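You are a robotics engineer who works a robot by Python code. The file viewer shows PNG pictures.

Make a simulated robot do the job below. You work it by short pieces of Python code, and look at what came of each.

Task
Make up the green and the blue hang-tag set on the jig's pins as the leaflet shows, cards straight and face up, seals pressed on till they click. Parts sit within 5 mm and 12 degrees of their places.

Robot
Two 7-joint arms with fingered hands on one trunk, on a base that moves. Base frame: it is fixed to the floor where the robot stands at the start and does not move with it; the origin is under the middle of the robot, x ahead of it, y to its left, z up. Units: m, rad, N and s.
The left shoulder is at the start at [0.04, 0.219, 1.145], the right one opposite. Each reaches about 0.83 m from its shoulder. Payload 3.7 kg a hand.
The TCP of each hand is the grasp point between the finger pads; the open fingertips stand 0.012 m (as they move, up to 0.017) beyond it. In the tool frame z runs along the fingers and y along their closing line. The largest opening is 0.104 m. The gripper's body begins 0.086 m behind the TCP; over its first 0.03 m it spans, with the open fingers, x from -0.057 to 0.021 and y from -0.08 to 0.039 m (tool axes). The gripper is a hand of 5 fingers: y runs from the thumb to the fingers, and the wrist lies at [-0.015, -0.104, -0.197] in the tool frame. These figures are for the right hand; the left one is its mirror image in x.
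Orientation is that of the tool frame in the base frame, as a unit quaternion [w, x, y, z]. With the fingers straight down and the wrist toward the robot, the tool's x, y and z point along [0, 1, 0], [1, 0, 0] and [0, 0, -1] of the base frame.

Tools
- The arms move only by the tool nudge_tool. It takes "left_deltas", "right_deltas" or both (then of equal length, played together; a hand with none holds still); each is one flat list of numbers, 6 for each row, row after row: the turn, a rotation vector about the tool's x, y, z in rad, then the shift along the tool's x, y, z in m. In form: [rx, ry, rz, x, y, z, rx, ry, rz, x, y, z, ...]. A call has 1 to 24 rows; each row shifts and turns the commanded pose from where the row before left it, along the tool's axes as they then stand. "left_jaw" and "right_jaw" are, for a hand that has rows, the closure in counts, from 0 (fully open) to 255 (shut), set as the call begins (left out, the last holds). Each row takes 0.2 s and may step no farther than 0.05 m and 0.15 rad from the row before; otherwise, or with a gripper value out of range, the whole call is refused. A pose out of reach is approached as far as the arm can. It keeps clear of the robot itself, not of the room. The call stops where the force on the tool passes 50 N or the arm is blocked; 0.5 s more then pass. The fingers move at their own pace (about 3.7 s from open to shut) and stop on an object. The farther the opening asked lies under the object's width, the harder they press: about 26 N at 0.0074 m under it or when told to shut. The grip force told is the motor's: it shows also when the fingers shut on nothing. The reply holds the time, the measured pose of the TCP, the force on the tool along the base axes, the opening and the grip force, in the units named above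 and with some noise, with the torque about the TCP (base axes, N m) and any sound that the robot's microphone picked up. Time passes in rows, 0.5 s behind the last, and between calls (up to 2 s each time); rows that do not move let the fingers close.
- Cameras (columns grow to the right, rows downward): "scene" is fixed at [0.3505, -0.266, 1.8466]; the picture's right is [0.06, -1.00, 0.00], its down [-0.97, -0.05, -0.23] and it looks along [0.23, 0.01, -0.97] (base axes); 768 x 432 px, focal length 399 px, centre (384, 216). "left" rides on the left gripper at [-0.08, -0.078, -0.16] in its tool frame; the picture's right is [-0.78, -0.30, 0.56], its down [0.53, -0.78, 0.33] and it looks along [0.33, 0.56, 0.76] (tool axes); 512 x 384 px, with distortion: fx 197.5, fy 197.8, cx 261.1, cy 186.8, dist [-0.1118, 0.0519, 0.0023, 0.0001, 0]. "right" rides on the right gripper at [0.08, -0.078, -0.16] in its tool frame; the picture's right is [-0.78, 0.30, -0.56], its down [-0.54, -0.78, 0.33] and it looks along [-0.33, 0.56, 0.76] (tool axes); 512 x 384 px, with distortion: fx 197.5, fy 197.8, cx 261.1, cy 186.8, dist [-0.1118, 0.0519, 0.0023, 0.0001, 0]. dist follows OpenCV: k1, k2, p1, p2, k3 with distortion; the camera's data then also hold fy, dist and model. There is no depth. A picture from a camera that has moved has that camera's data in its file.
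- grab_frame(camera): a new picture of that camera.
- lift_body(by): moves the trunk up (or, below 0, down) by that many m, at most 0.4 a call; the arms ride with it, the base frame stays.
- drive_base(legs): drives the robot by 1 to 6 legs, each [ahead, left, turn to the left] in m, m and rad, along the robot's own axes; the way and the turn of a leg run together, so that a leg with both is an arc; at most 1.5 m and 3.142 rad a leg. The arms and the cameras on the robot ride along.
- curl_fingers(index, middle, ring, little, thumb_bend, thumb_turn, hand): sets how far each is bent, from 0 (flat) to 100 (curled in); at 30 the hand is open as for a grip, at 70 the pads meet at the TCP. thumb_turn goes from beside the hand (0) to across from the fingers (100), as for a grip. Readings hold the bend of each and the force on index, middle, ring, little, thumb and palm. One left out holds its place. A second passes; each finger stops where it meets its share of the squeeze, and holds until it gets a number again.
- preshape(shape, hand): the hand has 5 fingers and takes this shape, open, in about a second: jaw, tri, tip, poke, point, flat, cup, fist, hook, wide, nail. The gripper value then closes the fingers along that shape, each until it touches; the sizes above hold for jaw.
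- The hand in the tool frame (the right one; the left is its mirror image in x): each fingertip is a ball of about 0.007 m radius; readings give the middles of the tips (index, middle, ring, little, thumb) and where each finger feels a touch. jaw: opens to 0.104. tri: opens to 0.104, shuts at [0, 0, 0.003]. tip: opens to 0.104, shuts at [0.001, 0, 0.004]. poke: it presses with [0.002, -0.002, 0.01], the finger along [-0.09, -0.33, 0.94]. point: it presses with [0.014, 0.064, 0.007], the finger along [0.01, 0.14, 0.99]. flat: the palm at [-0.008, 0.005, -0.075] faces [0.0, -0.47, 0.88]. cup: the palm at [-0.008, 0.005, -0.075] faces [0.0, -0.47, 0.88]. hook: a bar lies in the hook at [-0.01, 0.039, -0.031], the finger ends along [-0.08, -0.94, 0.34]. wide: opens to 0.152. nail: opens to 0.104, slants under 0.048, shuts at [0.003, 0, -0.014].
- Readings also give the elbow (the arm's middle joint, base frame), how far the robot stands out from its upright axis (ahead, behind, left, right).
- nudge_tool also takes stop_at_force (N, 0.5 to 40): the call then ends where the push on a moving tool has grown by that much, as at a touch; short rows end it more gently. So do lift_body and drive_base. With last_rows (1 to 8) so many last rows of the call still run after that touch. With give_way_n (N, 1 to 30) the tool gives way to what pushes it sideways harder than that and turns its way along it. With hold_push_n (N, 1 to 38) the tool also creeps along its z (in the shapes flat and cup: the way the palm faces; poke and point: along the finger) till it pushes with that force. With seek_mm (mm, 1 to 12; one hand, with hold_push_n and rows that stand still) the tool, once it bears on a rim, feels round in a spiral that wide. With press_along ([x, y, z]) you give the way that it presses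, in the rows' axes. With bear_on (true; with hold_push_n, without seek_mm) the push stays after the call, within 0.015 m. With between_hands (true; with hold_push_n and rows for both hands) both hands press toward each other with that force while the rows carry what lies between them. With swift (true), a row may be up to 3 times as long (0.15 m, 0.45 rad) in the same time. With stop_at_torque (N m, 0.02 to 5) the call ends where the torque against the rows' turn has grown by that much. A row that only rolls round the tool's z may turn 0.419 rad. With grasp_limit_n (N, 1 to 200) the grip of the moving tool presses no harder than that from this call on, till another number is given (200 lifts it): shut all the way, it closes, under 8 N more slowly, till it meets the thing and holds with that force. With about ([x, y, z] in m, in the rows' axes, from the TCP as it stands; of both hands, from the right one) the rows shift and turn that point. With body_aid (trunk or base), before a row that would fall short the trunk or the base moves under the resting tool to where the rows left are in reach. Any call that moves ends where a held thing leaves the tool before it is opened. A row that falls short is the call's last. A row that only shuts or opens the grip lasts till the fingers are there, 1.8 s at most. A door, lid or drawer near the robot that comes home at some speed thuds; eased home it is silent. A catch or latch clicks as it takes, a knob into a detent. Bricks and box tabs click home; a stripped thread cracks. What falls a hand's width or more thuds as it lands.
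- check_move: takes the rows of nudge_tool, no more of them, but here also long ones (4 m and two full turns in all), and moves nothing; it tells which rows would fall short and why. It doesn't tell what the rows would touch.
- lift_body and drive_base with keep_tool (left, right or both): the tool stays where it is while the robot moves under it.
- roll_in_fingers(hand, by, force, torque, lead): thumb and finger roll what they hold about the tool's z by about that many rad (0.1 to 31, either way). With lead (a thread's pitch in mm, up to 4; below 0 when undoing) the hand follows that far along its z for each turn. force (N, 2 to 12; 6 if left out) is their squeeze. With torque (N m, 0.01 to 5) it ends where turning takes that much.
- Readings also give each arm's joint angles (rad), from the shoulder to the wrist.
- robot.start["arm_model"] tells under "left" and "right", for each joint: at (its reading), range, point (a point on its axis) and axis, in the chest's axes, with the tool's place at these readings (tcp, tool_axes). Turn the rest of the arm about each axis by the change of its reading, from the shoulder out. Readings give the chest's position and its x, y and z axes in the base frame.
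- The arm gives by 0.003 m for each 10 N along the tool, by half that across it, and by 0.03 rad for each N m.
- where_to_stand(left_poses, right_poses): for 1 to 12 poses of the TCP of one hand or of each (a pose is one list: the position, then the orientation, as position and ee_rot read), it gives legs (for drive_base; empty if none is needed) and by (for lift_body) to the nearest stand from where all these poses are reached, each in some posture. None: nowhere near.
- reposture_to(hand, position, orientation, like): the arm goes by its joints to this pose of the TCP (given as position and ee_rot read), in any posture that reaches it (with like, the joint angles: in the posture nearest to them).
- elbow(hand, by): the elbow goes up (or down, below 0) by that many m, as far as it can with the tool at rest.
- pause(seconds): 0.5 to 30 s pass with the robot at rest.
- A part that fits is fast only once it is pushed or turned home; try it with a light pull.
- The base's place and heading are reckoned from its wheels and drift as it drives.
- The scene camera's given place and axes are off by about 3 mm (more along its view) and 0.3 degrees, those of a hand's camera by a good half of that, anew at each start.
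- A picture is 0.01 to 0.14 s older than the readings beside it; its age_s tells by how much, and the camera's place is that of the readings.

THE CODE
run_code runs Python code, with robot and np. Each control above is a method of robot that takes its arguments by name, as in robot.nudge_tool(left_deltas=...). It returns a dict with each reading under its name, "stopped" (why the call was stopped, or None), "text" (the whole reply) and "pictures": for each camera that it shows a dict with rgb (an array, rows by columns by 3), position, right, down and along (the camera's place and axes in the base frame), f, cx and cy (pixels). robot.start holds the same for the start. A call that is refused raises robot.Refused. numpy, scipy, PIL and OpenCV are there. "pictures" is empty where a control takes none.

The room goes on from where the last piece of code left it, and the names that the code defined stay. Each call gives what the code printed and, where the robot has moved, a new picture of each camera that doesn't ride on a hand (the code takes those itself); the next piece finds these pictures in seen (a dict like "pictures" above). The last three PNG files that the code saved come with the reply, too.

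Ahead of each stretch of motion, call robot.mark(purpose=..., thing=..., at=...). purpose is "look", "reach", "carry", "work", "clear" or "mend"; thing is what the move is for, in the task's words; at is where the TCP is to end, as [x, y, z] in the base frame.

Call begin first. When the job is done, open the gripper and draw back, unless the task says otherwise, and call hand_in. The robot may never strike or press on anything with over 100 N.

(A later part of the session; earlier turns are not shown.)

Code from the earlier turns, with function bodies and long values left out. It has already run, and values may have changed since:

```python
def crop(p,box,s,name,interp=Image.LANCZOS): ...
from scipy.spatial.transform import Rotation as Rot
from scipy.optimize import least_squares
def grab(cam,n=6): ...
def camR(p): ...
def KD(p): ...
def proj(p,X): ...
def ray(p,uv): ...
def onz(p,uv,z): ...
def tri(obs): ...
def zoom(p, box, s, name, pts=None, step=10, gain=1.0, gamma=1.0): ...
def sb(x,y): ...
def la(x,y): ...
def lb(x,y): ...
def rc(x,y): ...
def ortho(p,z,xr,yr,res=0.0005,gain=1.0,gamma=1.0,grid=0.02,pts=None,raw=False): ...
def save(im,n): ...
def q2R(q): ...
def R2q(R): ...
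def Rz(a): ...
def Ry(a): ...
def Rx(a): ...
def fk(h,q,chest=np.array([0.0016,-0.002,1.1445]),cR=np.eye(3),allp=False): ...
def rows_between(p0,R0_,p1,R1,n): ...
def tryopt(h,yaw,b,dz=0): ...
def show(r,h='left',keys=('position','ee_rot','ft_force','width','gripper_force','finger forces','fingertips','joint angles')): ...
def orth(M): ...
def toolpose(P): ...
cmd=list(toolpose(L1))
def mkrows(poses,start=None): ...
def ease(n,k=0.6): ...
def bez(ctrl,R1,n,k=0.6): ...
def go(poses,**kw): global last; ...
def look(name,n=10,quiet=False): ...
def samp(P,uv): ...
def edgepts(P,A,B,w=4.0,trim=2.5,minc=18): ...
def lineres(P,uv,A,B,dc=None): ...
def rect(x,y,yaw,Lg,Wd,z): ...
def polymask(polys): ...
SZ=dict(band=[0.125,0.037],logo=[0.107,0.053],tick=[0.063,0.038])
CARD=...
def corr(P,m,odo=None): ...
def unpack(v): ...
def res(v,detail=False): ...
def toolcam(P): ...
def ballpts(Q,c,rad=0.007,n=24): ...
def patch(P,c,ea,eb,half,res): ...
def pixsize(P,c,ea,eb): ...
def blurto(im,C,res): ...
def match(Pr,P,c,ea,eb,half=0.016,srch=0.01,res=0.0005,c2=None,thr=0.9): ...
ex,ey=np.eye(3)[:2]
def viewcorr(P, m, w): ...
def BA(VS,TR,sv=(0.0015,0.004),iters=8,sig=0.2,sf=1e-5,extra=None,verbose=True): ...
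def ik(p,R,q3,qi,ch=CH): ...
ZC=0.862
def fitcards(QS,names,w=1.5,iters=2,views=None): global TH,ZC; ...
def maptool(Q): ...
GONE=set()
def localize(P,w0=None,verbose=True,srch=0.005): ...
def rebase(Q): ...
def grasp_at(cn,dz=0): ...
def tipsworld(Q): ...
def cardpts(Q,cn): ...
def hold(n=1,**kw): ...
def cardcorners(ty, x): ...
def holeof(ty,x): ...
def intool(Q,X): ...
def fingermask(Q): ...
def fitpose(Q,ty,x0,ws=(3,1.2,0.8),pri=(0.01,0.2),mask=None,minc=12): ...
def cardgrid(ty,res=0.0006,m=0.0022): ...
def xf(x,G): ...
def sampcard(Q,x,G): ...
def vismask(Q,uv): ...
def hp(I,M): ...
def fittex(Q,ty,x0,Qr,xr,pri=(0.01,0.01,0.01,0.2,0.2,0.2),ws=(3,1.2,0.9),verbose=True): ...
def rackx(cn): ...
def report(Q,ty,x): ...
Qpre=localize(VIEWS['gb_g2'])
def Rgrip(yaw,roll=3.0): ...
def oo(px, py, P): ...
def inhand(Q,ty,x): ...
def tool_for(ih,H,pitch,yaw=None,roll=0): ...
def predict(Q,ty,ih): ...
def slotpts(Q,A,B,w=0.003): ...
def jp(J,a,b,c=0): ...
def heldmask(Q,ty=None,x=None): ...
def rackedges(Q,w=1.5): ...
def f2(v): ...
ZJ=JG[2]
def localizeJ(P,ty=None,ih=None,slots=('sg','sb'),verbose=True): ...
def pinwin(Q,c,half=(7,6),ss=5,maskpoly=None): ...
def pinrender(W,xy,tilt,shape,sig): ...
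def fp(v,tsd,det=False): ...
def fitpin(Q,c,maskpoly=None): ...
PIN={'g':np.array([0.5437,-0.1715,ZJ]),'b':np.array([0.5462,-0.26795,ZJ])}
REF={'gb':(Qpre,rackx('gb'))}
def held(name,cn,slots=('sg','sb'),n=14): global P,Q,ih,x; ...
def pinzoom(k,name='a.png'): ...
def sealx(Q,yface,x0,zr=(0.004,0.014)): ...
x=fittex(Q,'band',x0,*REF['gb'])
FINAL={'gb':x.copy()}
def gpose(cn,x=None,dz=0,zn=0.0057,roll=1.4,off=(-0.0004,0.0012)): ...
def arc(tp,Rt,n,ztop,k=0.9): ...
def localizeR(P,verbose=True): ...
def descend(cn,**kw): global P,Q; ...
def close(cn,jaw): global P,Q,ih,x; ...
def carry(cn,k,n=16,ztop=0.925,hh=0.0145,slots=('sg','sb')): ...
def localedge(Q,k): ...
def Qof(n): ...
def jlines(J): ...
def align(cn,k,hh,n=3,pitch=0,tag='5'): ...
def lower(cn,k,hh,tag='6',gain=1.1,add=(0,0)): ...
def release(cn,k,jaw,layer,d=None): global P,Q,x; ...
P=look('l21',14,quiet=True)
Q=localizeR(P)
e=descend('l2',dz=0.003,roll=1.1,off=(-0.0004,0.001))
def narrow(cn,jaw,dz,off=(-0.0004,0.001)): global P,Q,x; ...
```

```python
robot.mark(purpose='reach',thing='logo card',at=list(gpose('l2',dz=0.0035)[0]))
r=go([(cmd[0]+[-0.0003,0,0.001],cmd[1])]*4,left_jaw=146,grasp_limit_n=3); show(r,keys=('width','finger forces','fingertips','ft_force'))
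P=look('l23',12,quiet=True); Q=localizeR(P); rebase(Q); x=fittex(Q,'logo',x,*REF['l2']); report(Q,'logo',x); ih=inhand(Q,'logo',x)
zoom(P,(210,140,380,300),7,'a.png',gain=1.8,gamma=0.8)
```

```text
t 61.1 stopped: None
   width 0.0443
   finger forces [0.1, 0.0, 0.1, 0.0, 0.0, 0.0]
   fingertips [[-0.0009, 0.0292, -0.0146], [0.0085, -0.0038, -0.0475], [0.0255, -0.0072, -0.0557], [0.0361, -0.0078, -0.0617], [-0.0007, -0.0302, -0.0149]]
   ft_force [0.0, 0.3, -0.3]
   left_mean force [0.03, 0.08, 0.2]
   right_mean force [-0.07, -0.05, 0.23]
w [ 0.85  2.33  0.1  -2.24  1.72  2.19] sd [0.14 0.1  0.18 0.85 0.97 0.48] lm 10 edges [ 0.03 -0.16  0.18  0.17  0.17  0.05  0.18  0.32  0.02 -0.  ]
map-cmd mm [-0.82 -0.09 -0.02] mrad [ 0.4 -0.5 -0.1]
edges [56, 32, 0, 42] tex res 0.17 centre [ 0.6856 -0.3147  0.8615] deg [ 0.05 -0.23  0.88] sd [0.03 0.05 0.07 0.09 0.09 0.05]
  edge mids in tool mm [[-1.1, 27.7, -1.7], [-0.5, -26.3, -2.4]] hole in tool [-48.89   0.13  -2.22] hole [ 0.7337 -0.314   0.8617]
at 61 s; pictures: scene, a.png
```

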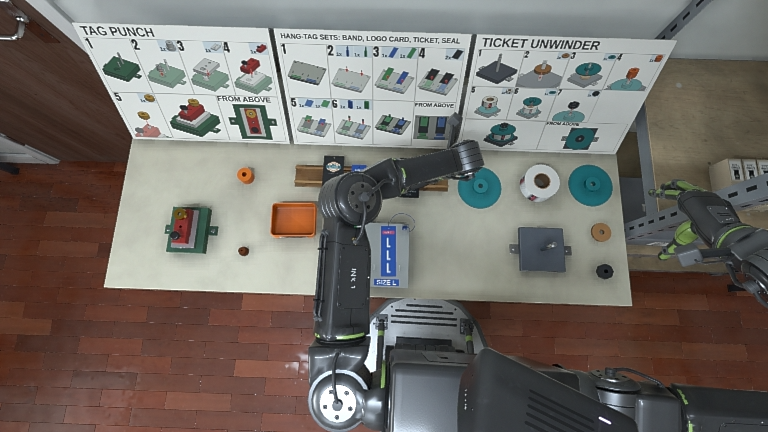

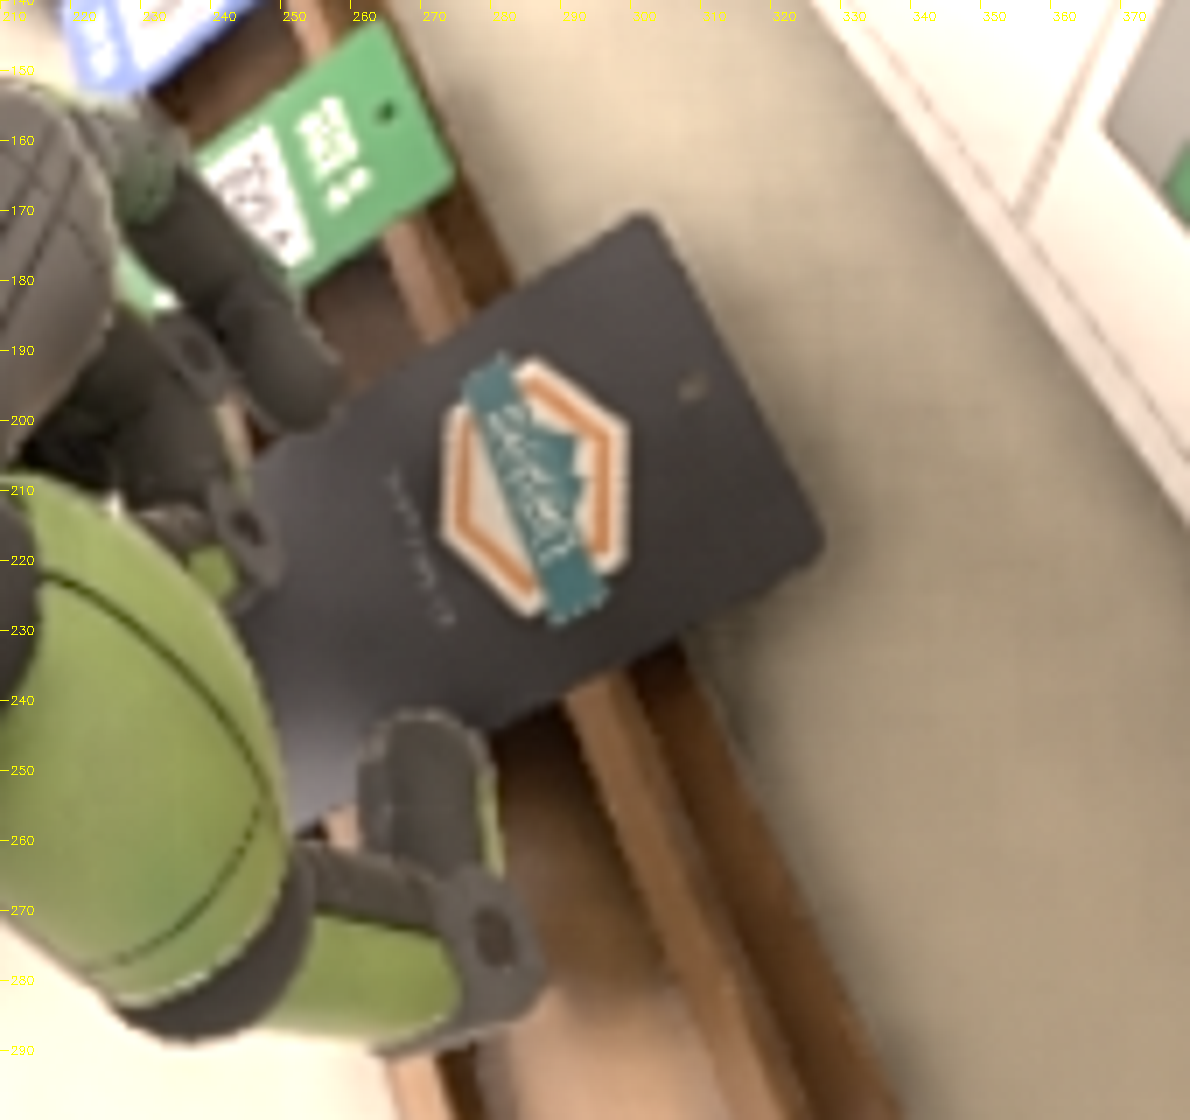

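```python
xl=x.copy(); xl[2]=ZC; xl[3:5]=0
tp,Rt=gpose('l2',x=xl,dz=0.0009,roll=1.1,off=(-0.0004,0.0008))
robot.mark(purpose='mend',thing='logo card',at=list(tp))
p0=cmd[0].copy()
r=go([(np.r_[tp[:2],p0[2]],Rt),(np.r_[tp[:2],p0[2]],Rt),(np.r_[tp[:2],(p0[2]+tp[2])/2],Rt),(tp,Rt)],left_jaw=123); show(r,keys=('width','finger forces','fingertips','ft_force'))
P=look('l24',12,quiet=True); Q=localizeR(P); rebase(Q); x=fittex(Q,'logo',x,*REF['l2']); report(Q,'logo',x)
```

```text
t 62.2 stopped: None
   width 0.0537
   finger forces [0.1, 0.1, 0.0, 0.0, 0.0, 0.1]
   fingertips [[-0.0006, 0.0338, -0.0085], [0.0085, -0.0038, -0.0475], [0.0246, -0.0068, -0.0548], [0.0361, -0.0078, -0.0617], [-0.0003, -0.0349, -0.0104]]
   ft_force [-0.1, 0.0, 0.1]
w [ 1.94  0.01  2.53 -1.51  1.25  0.86] sd [0.13 0.1  0.18 0.84 0.96 0.48] lm 10 edges [ 0.03 -0.13  0.13  0.2   0.1  -0.01  0.1   0.27  0.06  0.07]
map-cmd mm [0.21 0.84 0.22] mrad [ 5.1  1.  -2.4]
edges [56, 31, 0, 53] tex res 0.15 centre [ 0.6857 -0.3142  0.8613] deg [ 0.22 -0.14  1.08] sd [0.03 0.05 0.07 0.09 0.09 0.05]
  edge mids in tool mm [[-0.1, 26.0, -3.7], [-0.4, -28.0, -4.8]] hole in tool [-48.37  -0.74  -4.42] hole [ 0.7338 -0.3133  0.8614]
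at 62 s; pictures: scene
```

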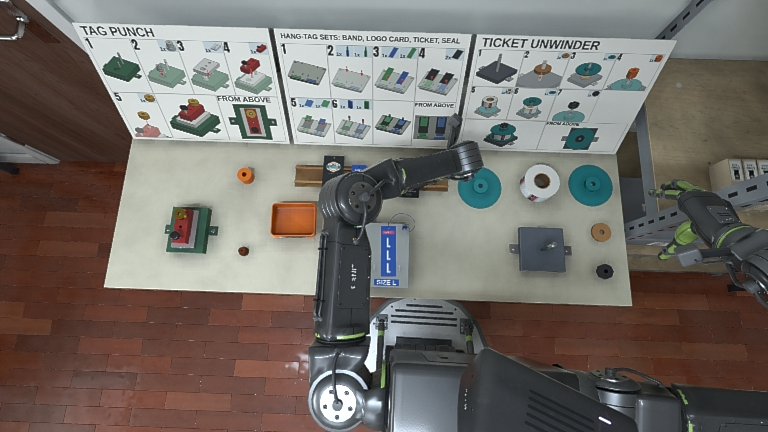

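```python
robot.mark(purpose='reach',thing='logo card',at=list(cmd[0]))
r=go([(cmd[0]+[0,0,-0.0003],cmd[1])]*4,left_jaw=148,grasp_limit_n=3); show(r,keys=('width','finger forces','fingertips','ft_force'))
P=look('l25',12,quiet=True); Q=localizeR(P); rebase(Q); x=fittex(Q,'logo',x,*REF['l2']); report(Q,'logo',x); ih=inhand(Q,'logo',x)
zoom(P,(210,140,380,300),7,'a.png',gain=1.8,gamma=0.8)
```

```text
t 63.5 stopped: None
   width 0.0497
   finger forces [3.3, 0.1, 0.0, 0.0, 2.0, 0.0]
   fingertips [[-0.001, 0.0308, -0.013], [0.0093, -0.0042, -0.0536], [0.0251, -0.006, -0.0602], [0.0363, -0.0067, -0.0659], [-0.0007, -0.0311, -0.0134]]
   ft_force [0.0, 0.3, 2.0]
   left_mean force [-0.27, -0.09, 1.79]
   left_touch [[0.0017, 0.0275, -0.0065], None, None, None, [-0.0019, -0.0269, -0.0075]]
   right_mean force [-0.22, 0.33, 0.31]
w [ 1.64  1.11 -0.49 -2.67  1.46  1.55] sd [0.13 0.1  0.18 0.83 0.96 0.48] lm 10 edges [-0.01 -0.07  0.19  0.17  0.11 -0.03  0.24  0.31 -0.01 -0.04]
map-cmd mm [-0.07 -0.56 -0.02] mrad [-0.2  0.3  0.4]
edges [56, 26, 0, 55] tex res 0.15 centre [ 0.6863 -0.3141  0.8614] deg [ 0.11 -0.1   1.42] sd [0.03 0.05 0.07 0.09 0.08 0.05]
  edge mids in tool mm [[-0.7, 26.6, -4.1], [-1.3, -27.4, -5.3]] hole in tool [-49.05   0.19  -4.81] hole [ 0.7344 -0.3129  0.8615]
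at 64 s; pictures: scene, a.png
```

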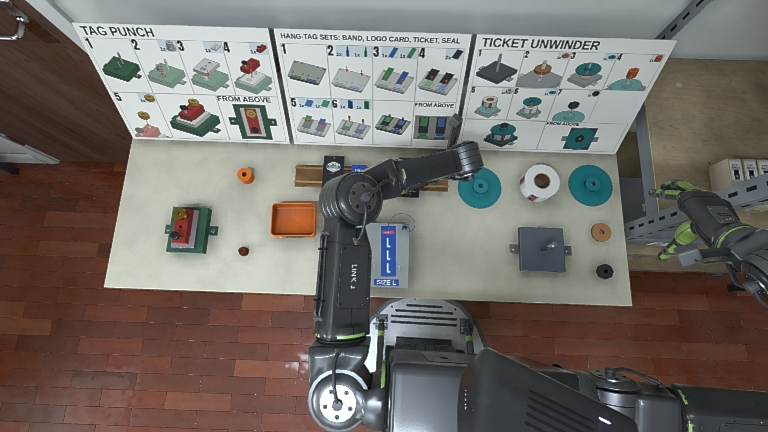

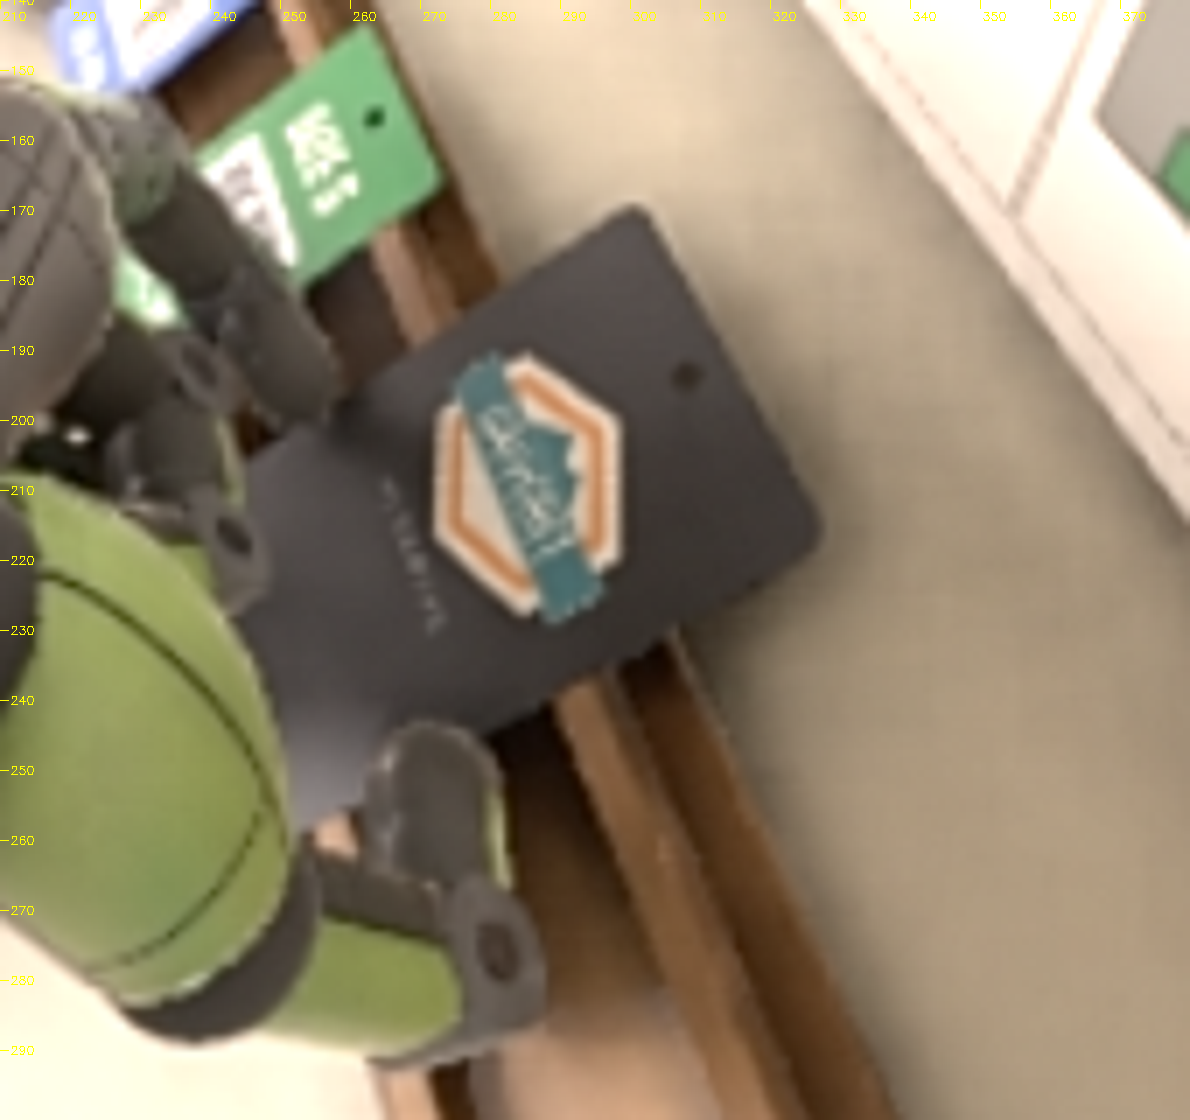

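```python
def testlift(cn,dz=0.007):
    global P,Q,x,ih
    ty=CARD[cn][0]
    r=go(bez([cmd[0]+[0,0,dz]],cmd[1],3)); show(r,keys=('width','finger forces','fingertips'))
    P=look(cn+'tl',12,quiet=True); Q=localizeR(P); rebase(Q); x=fittex(Q,ty,predict(Q,ty,ih),*REF[cn]); report(Q,ty,x); ih=inhand(Q,ty,x)
    return r['stopped'] is None and x[2]>ZC+dz*0.5 and r['left_finger forces'][0]>0.8 and r['left_finger forces'][4]>0.8
robot.mark(purpose='carry',thing='logo card',at=list(tool_for(ih,PIN['b']+[0,0,0.005],0)[0]))
ok=testlift('l2'); print(ok)
zoom(P,(210,140,380,300),7,'a.png',gain=1.8,gamma=0.8)
# hole position on the logo card, from the views so far
def holefit(Q,ty,x):
    s=np.arange(-0.0045,0.00451,0.00015); A,B=np.meshgrid(s,s,indexing='ij'); G=np.stack([A+SZ[ty][0]/2-0.006,B,0*A],-1)
    I=sampcard(Q,x,G)[0]
    def f(v,det=False):
        m=1/(1+np.exp((np.hypot(A-v[0]*1e-3,B-v[1]*1e-3)-v[2]*1e-3)/0.00045)); Bs=np.stack([m,1+0*A,A*200,B*200],-1).reshape(-1,4)
        co=np.linalg.lstsq(Bs,I.reshape(-1,3),rcond=None)[0]
        return co[0] if det else (Bs@co-I.reshape(-1,3)).ravel()
    s_=least_squares(f,[0,0,1.9]); return np.round(s_.x,2),np.round(f(s_.x,True))
print(holefit(Qof('l21'),'logo',rackx('l2')),holefit(*REF['l2'][:1],'logo',rackx('l2')),holefit(Q,'logo',x),holefit(Qpre,'band',rackx('gb')))
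```

```text
t 64.4 stopped: None
   width 0.0449
   finger forces [5.8, 0.0, 0.1, 0.0, 5.3, 0.0]
   fingertips [[-0.0008, 0.031, -0.0145], [0.0093, -0.0042, -0.0536], [0.0251, -0.006, -0.0602], [0.0363, -0.0067, -0.0659], [-0.0013, -0.03, -0.0137]]
   left_touch [[0.0007, 0.0285, -0.0076], None, None, None, [-0.0024, -0.0258, -0.0085]]
w [ 1.19  0.57 -0.04 -0.47  2.81  1.24] sd [0.14 0.11 0.19 0.9  0.96 0.51] lm 10 edges [ 0.02 -0.14  0.19  0.29  0.09 -0.09  0.19  0.3  -0.02  0.09]
map-cmd mm [-0.36 -0.48 -0.67] mrad [-0.9 -0.6  0.2]
edges [57, 33, 0, 49] tex res 0.17 centre [ 0.6865 -0.3145  0.8683] deg [ 1.57 -1.45  1.18] sd [0.03 0.05 0.07 0.09 0.08 0.05]
  edge mids in tool mm [[-1.3, 26.7, -5.4], [-1.7, -27.3, -5.2]] hole in tool [-49.55   0.1   -6.52] hole [ 0.7346 -0.3135  0.8696]
True
(array([0.47, 0.07, 1.79]), array([-14., -15., -16.])) (array([ 0.5 , -0.11,  1.79]), array([20., 16., 12.])) (array([0.45, 0.16, 1.73]), array([ 5.,  3., -1.])) (array([ 0.19, -0.4 ,  1.75]), array([-17., -41., -25.]))
at 64 s; pictures: scene, a.png
```

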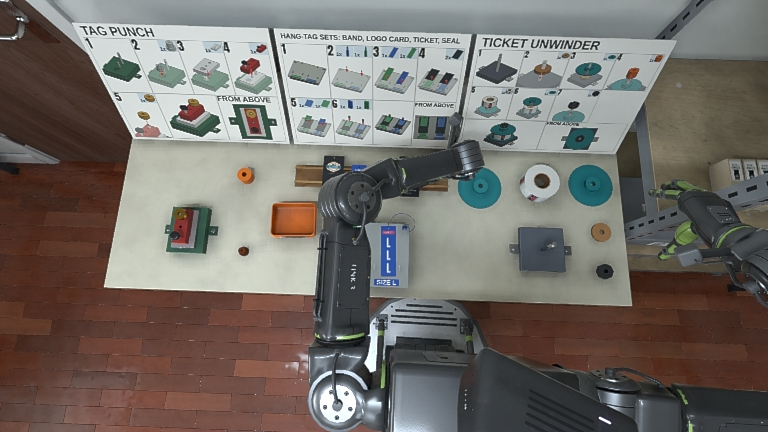

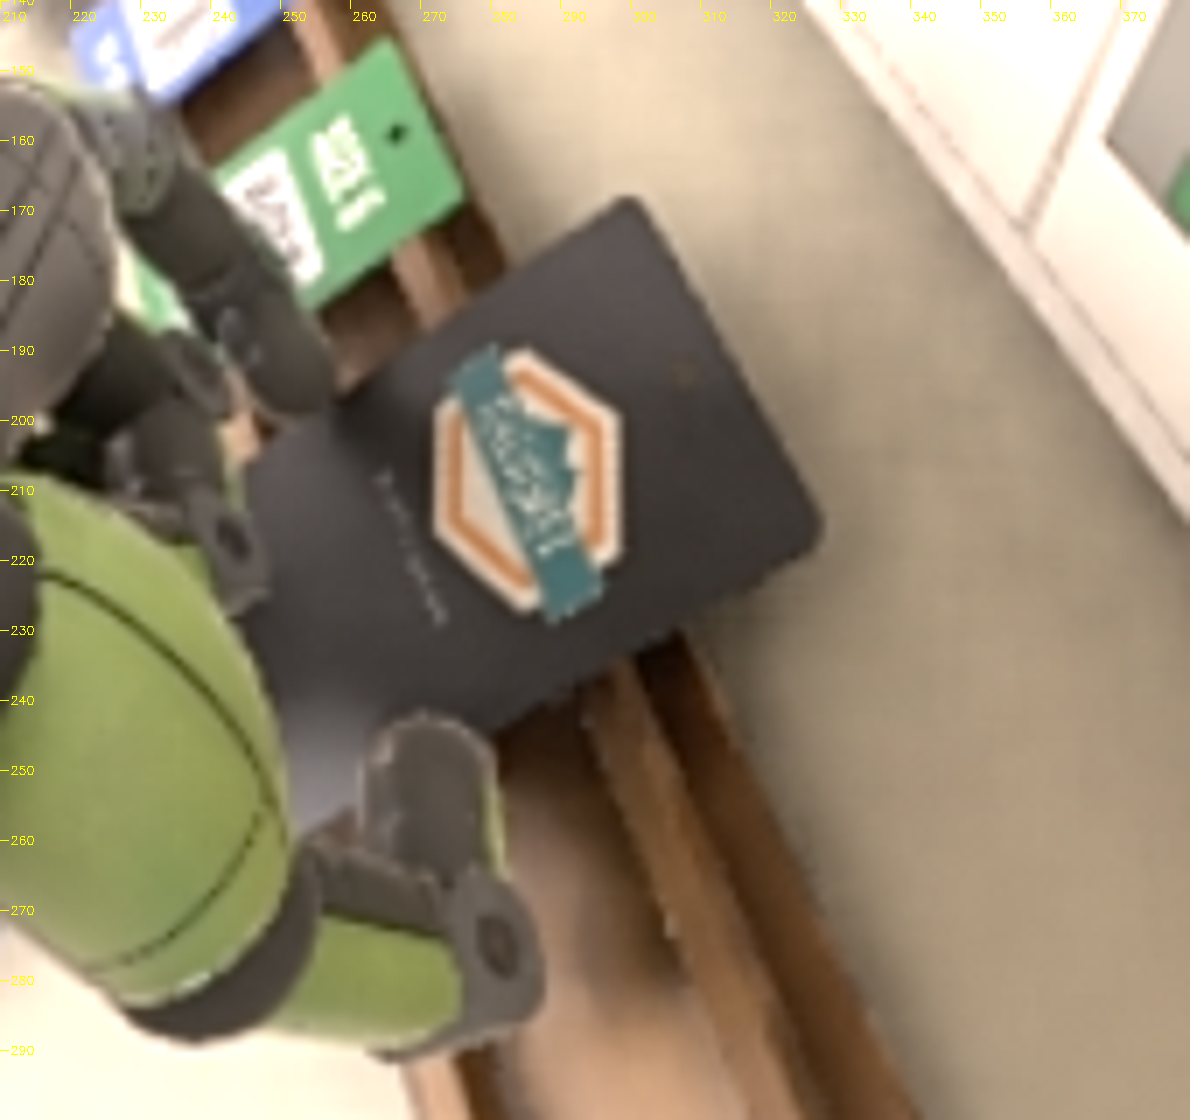

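```python
HOLE={t:np.array([SZ[t][0]/2-0.006+d,0,0]) for t,d in(('band',0.0002),('logo',0.00047),('tick',0.0))}
def holeof(ty,x): return x[:3]+Rot.from_rotvec(x[3:]).apply(HOLE[ty])
def predict(Q,ty,ih):
    p,R=maptool(Q); Rc=R@ih[1]; return np.r_[p+R@ih[0]-Rc@HOLE[ty],Rot.from_matrix(Rc).as_rotvec()]
def arc(tp,Rt,n,ztop,k=0.9,ymid=0.5):
    p0=cmd[0].copy(); h=(ztop-0.125*(p0[2]+tp[2])/2)/0.875
    return bez([[p0[0],p0[1],h],[(p0[0]+tp[0])/2,p0[1]+(tp[1]-p0[1])*ymid,h],[tp[0],tp[1],h],tp],Rt,n,k)
def carry(cn,k,n=14,ztop=0.925,hh=0.0135,prelift=False):
    tp,Rt=tool_for(ih,PIN[k]+[0,0,hh],0)
    p0,R0_=cmd[0].copy(),cmd[1]; pre=[(p0+[0,0,0.003],R0_),(p0+[0,0,0.009],R0_)] if prelift else []
    if pre: cmd[0]=pre[-1][0]
    mid=arc(tp+[0,0,0.004],Rt,n,ztop,k=0.7,ymid=0.85); cmd[0]=p0
    poses=pre+mid+[(tp,Rt)]
    c=robot.check_move(left_deltas=mkrows(poses))['text']; print(c.split('\n')[0])
    assert c.startswith('every')
    r=go(poses); show(r,keys=('width','finger forces','joint angles'))
    if r['stopped']: return None
    H=held(cn+'4',cn); print('hole-pin mm',(H-PIN[k])*1e3); localedge(Q,k); pinzoom(k); return H
ih=inhand(Q,'logo',x)
print(holefit(*REF['bb'][:1],'band',rackx('bb')), onz(Qof('bb7'),[[310.4,188.3]],ZJ+0.0083)*1e3,PIN['b'])
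H=carry('l2','b')
zoom(P,(200,80,460,340),4,'b.png',gain=1.3,step=20)
```

```text
(array([0.1 , 0.12, 1.8 ]), array([-13., -25., -46.])) [[ 545.234  -268.1634  884.6351]] [ 0.5462 -0.268   0.8763]
every row is in reach
t 67.8 stopped: None
   width 0.0449
   finger forces [6.2, 0.1, 0.1, 0.1, 5.5, 0.0]
   joint angles [1.866, 0.353, -2.086, 2.161, -1.433, 1.707, 0.145]
   left_touch [[0.0001, 0.028, -0.0073], None, None, None, [-0.0035, -0.0253, -0.0078]]
w [-0.99 -0.42 -0.88  4.8  -3.28 -0.64] sd [0.33 0.16 0.22 1.02 1.06 0.72] lm 3 [('far', 118, 0.23), ('near', 17, 0.11), ('left', 36, 0.07), ('sg', 2, -0.02), ('sb', 2, -0.05)] rack rms 0.11
map-cmd mm [-1.54  0.97  0.79] mrad [ 2.6 -6.5  0.5]
edges [49, 0, 0, 57] tex res 0.18 centre [ 0.4961 -0.2683  0.8907] deg [-0.12 -0.35  1.52] sd [0.03 0.05 0.07 0.09 0.08 0.05]
  edge mids in tool mm [[-1.3, 26.7, -5.3], [-1.7, -27.3, -5.3]] hole in tool [-50.03   0.06  -6.56] hole [ 0.5446 -0.267   0.891 ]
hole-pin mm [-1.5598  0.9426 14.6429]
far edge mm [(21, 12.96), (15, 13.42)] slot dy [0.1 0.1] tan 0.114
at 68 s; pictures: scene, a.png, b.png
```

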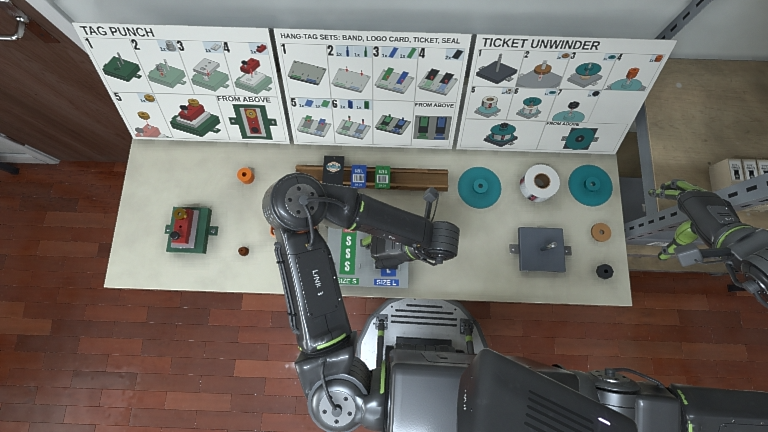

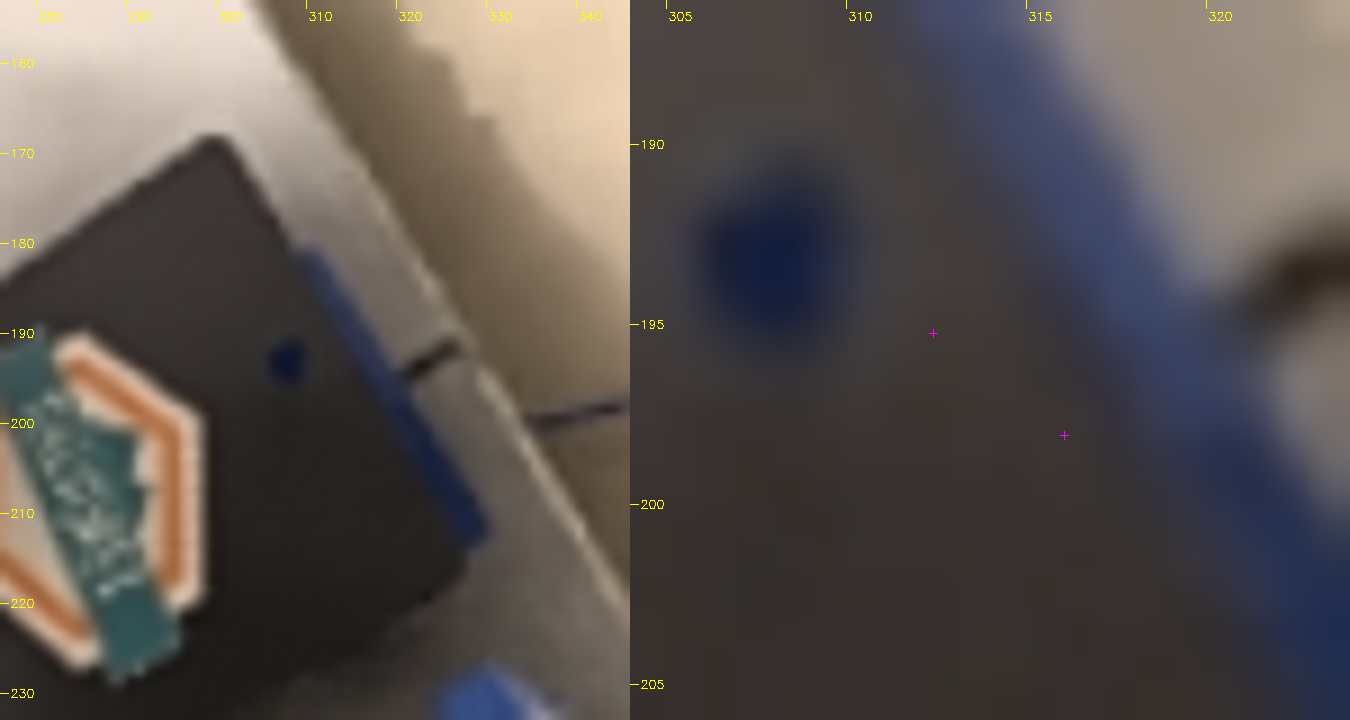

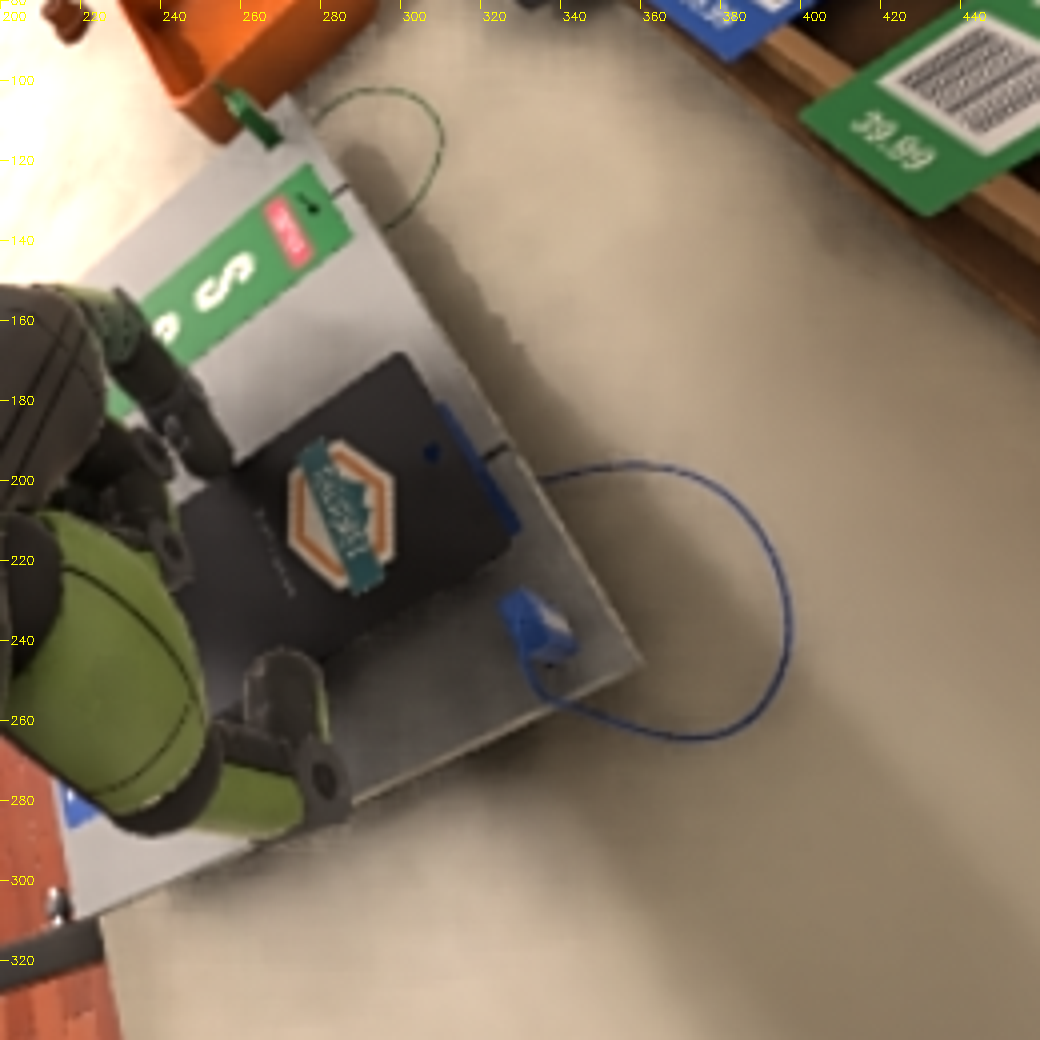

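```python
def edgeoff(Q,ty,xc,e=0):
    q=dict(Q);q.pop('mask',None); Cc=cardcorners(ty,xc); uv=edgepts(q,Cc[e],Cc[(e+1)%4],w=1.2)
    L_=(onz(Q,uv,(Cc[e][2]+Cc[(e+1)%4][2])/2)-Cc[e])@Rot.from_rotvec(xc[3:]).as_matrix(); return len(uv),round(float(np.median(L_[:,e%2]))*1e3,2)
print(edgeoff(Qof('bb7'),'band',FINAL['bb']),edgeoff(Q,'band',FINAL['bb'])); localedge(Qof('bb7'),'b')
PIN['b']=np.array([0.5457,-0.2680,ZJ])
H=align('l2','b',0.0112,n=2)
```

```text
(39, 0.01) (37, 0.17)
far edge mm [(25, 12.32), (19, 12.98)] slot dy [-0.02 -0.01] tan 0.123
t 68.3 stopped: None
   width 0.0449
   finger forces [6.3, 0.0, 0.0, 0.1, 5.7, 0.0]
   left_touch [[0.0019, 0.0276, -0.008], None, None, None, [-0.0029, -0.0257, -0.008]]
w [-0.28  0.37  0.13 -0.03 -6.19  1.31] sd [0.38 0.16 0.22 1.06 1.2  0.88] lm 2 [('far', 87, 0.13), ('right', 27, 0.56), ('near', 16, 0.1), ('left', 38, -0.13), ('sg', 2, -0.03), ('sb', 2, -0.0)] rack rms 0.12
map-cmd mm [0.16 0.83 0.54] mrad [-7.8  0.1  3.2]
edges [44, 0, 0, 59] tex res 0.18 centre [ 0.4974 -0.2685  0.8883] deg [-0.6  -0.    1.75] sd [0.03 0.05 0.07 0.09 0.08 0.05]
  edge mids in tool mm [[-1.3, 26.5, -5.4], [-1.8, -27.5, -5.6]] hole in tool [-50.1    0.03  -6.75] hole [ 0.5459 -0.267   0.8883]
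hole-pin mm [ 0.236   1.0025 11.9215]
far edge mm [(22, 13.94), (16, 14.35)] slot dy [0.16 0.09] tan 0.133
at 68 s; pictures: scene, a.png
```

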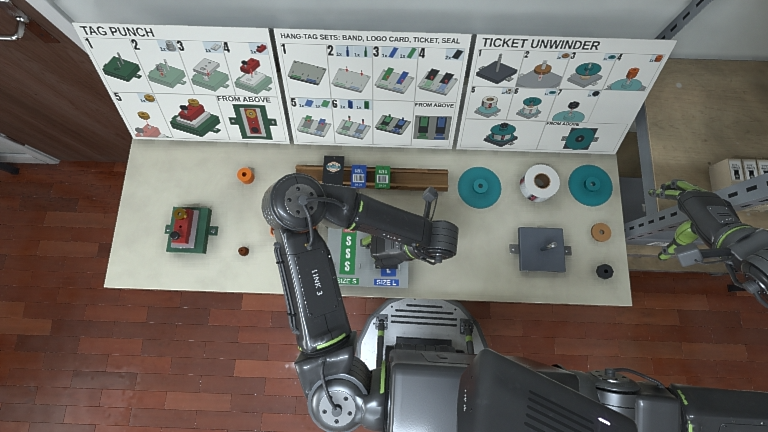

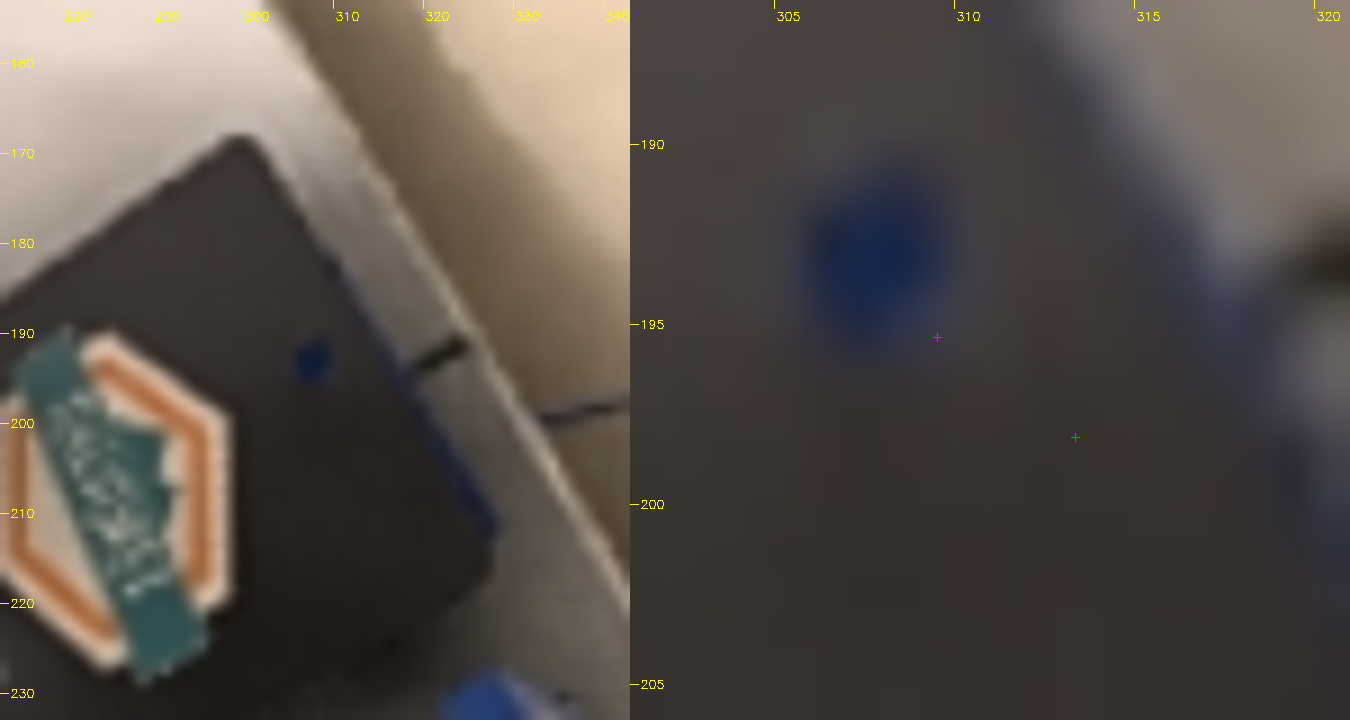

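```python
def relshift(Qr,Q,c,half=0.008,ch=None):
    a=dict(Qr);b=dict(Q)
    for q in(a,b):
        q.pop('hmask',None); f_=q['rgbf']
        q['g']=(f_.mean(2) if ch is None else 100*(f_[...,ch]-f_[...,0])/(f_.sum(2)+15)).astype(np.float32)
    c=np.array(c); m=match(a,b,c,-ey,-ex,half,srch=0.003,res=0.0004,thr=0.7)
    return None if m is None else (np.round((onz(Q,[m[0]],c[2])[0]-c)[:2]*1e3,2),round(float(m[1]),2))
for n in('bb4','bb5','bb6','l24','l25'):
    q=Qof(n); print(n,relshift(Qof('bb7'),q,[0.5465,-0.3085,0.897],0.008,2),relshift(Qof('bb7'),q,[0.538,-0.1715,0.877],0.02), edgeoff(q,'band',FINAL['bb']))
```

```text
bb4 (array([-0.04,  0.26]), 0.98) (array([0.1 , 0.09]), 0.97) (31, -0.04)
bb5 (array([0.02, 0.33]), 0.99) (array([-0.01,  0.2 ]), 0.97) (34, -1.25)
bb6 (array([-0.01,  0.42]), 0.99) (array([0.15, 0.13]), 0.98) (39, 0.98)
l24 (array([-0.1 ,  0.64]), 0.99) (array([0.13, 0.07]), 0.97) (37, 0.17)
l25 (array([0.12, 0.65]), 0.99) (array([0.12, 0.15]), 0.97) (35, 0.22)
at 68 s; pictures: none, as the robot has not moved
```

```python
H=lower('l2','b',0.0046,gain=1.0,add=(0.0001,0.0))
```

```text
t 69.2 stopped: None
   width 0.0449
   finger forces [10.0, 0.0, 0.0, 0.0, 6.9, 0.0]
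   ft_force [-0.5, 0.3, -0.1]
   left_touch [[0.0011, 0.0263, -0.0084], None, None, None, [-0.0038, -0.0276, -0.0073]]
w [-0.88  0.12  1.12 -0.47 -3.56  0.29] sd [0.32 0.15 0.2  1.   1.07 0.78] lm 2 [('far', 111, 0.04), ('right', 35, 0.19), ('near', 20, 0.12), ('left', 44, 0.06), ('sg', 2, -0.05), ('sb', 2, -0.01)] rack rms 0.10
map-cmd mm [-0.05 -1.15 -0.39] mrad [ 0.2  4.6 -2. ]
edges [53, 0, 0, 58] tex res 0.17 centre [ 0.4972 -0.2707  0.8805] deg [-0.22 -0.47  1.6 ] sd [0.03 0.05 0.07 0.08 0.08 0.05]
  edge mids in tool mm [[-1.3, 26.5, -5.5], [-1.8, -27.6, -5.4]] hole in tool [-50.06  -0.09  -7.33] hole [ 0.5458 -0.2694  0.8809]
hole-pin mm [ 0.0615 -1.3733  4.559 ]
far edge mm [(24, 13.41), (17, 14.19)] slot dy [0.13 0.09] tan 0.143
at 69 s; pictures: scene, a.png
```

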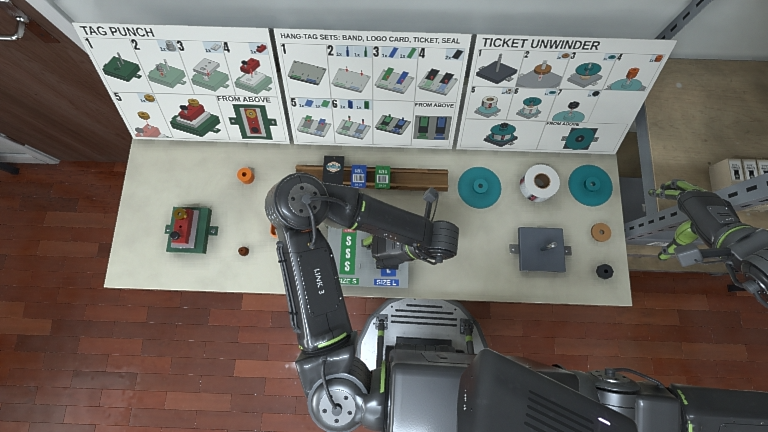

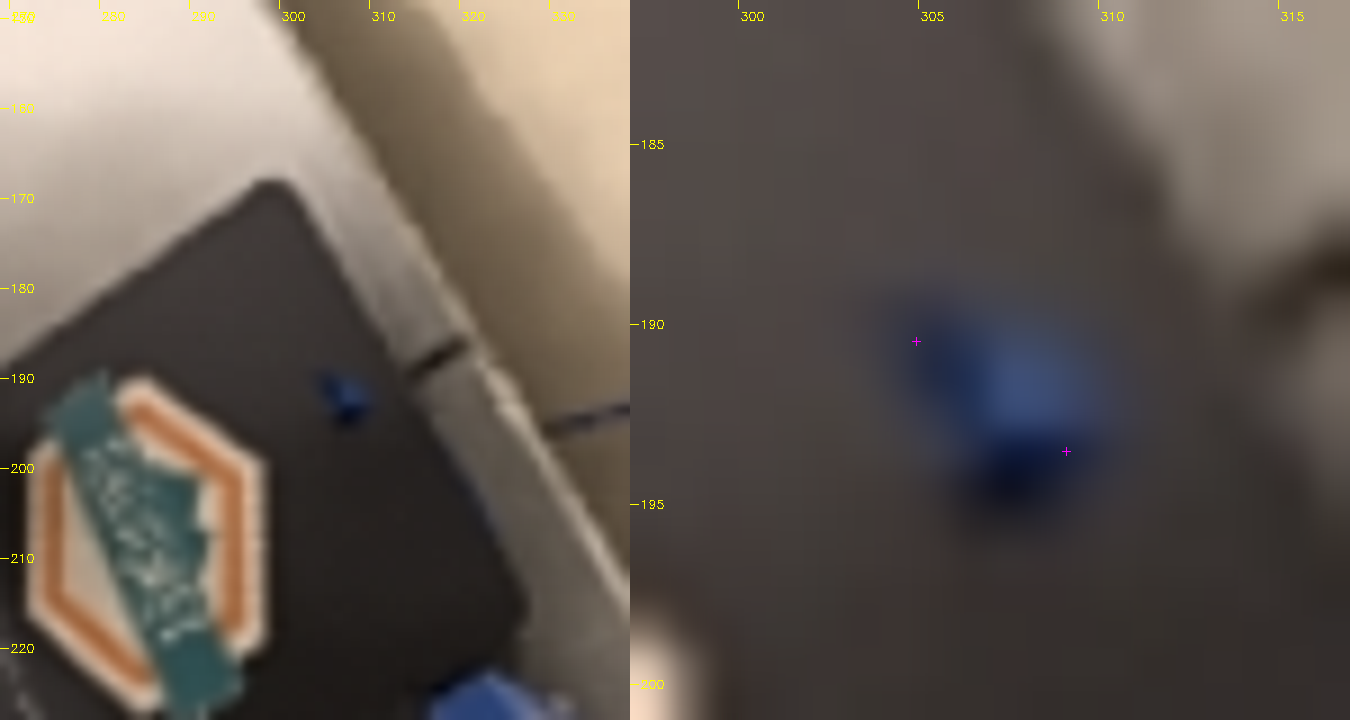

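```python
def release(cn,k,jaw,layer,ds=None):
    global P,Q,x
    ty=CARD[cn][0]; p0=cmd[0].copy(); x0=x.copy()
    r=hold(1,left_jaw=jaw) if ds is None else go([(p0+np.array(d),cmd[1]) for d in ds],left_jaw=jaw)
    show(r,keys=('width','finger forces','fingertips','ft_force'))
    P=look(cn+'7',14,quiet=True); Q=localizeJ(P,ty,ih); rebase(Q)
    x0[2]=ZJ+0.0007*layer; x0[3:5]=0
    x=fittex(Q,ty,x0,*REF[cn]); report(Q,ty,x); print('hole-pin mm',(holeof(ty,x)-PIN[k])*1e3); pinzoom(k); FINAL[cn]=x.copy()
    zoom(P,(220,140,370,300),7,'c.png',gain=1.5)
robot.mark(purpose='clear',thing='logo card',at=list(cmd[0]+[0,0.001,0.0035]))
release('l2','b',121,2,ds=[[0,0.001,0.002],[0,0.001,0.0035],[0,0.001,0.0035]])
```

```text
t 70.2 stopped: None
   width 0.0541
   finger forces [2.4, 0.0, 0.0, 0.0, 0.1, 0.0]
   fingertips [[0.0, 0.0336, -0.0096], [0.009, -0.0041, -0.0476], [0.0238, -0.0073, -0.0561], [0.0373, -0.0078, -0.063], [0.0002, -0.0347, -0.0103]]
   ft_force [1.1, -1.7, 3.2]
   left_touch [[-0.0033, 0.0316, -0.0009], None, None, None, None]
w [-0.62  1.46 -0.41 -1.24 -2.74  1.88] sd [0.33 0.15 0.2  1.01 1.09 0.79] lm 2 [('far', 117, 0.07), ('right', 37, 0.17), ('near', 18, 0.05), ('left', 41, 0.02), ('sg', 2, -0.02), ('sb', 2, -0.02)] rack rms 0.11
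map-cmd mm [ 0.47 -0.08 -0.26] mrad [ 3.  -1.9 -0. ]
edges [36, 32, 0, 55] tex res 0.17 centre [ 0.4965 -0.2697  0.8791] deg [ 0.01 -2.38  2.75] sd [0.04 0.05 0.08 0.09 0.08 0.05]
  edge mids in tool mm [[0.3, 26.6, -0.9], [-1.3, -27.4, -0.8]] hole in tool [-48.88   1.07  -4.22] hole [ 0.5449 -0.2673  0.8811]
hole-pin mm [-0.7695  0.6554  4.812 ]
at 70 s; pictures: scene, a.png, c.png
```

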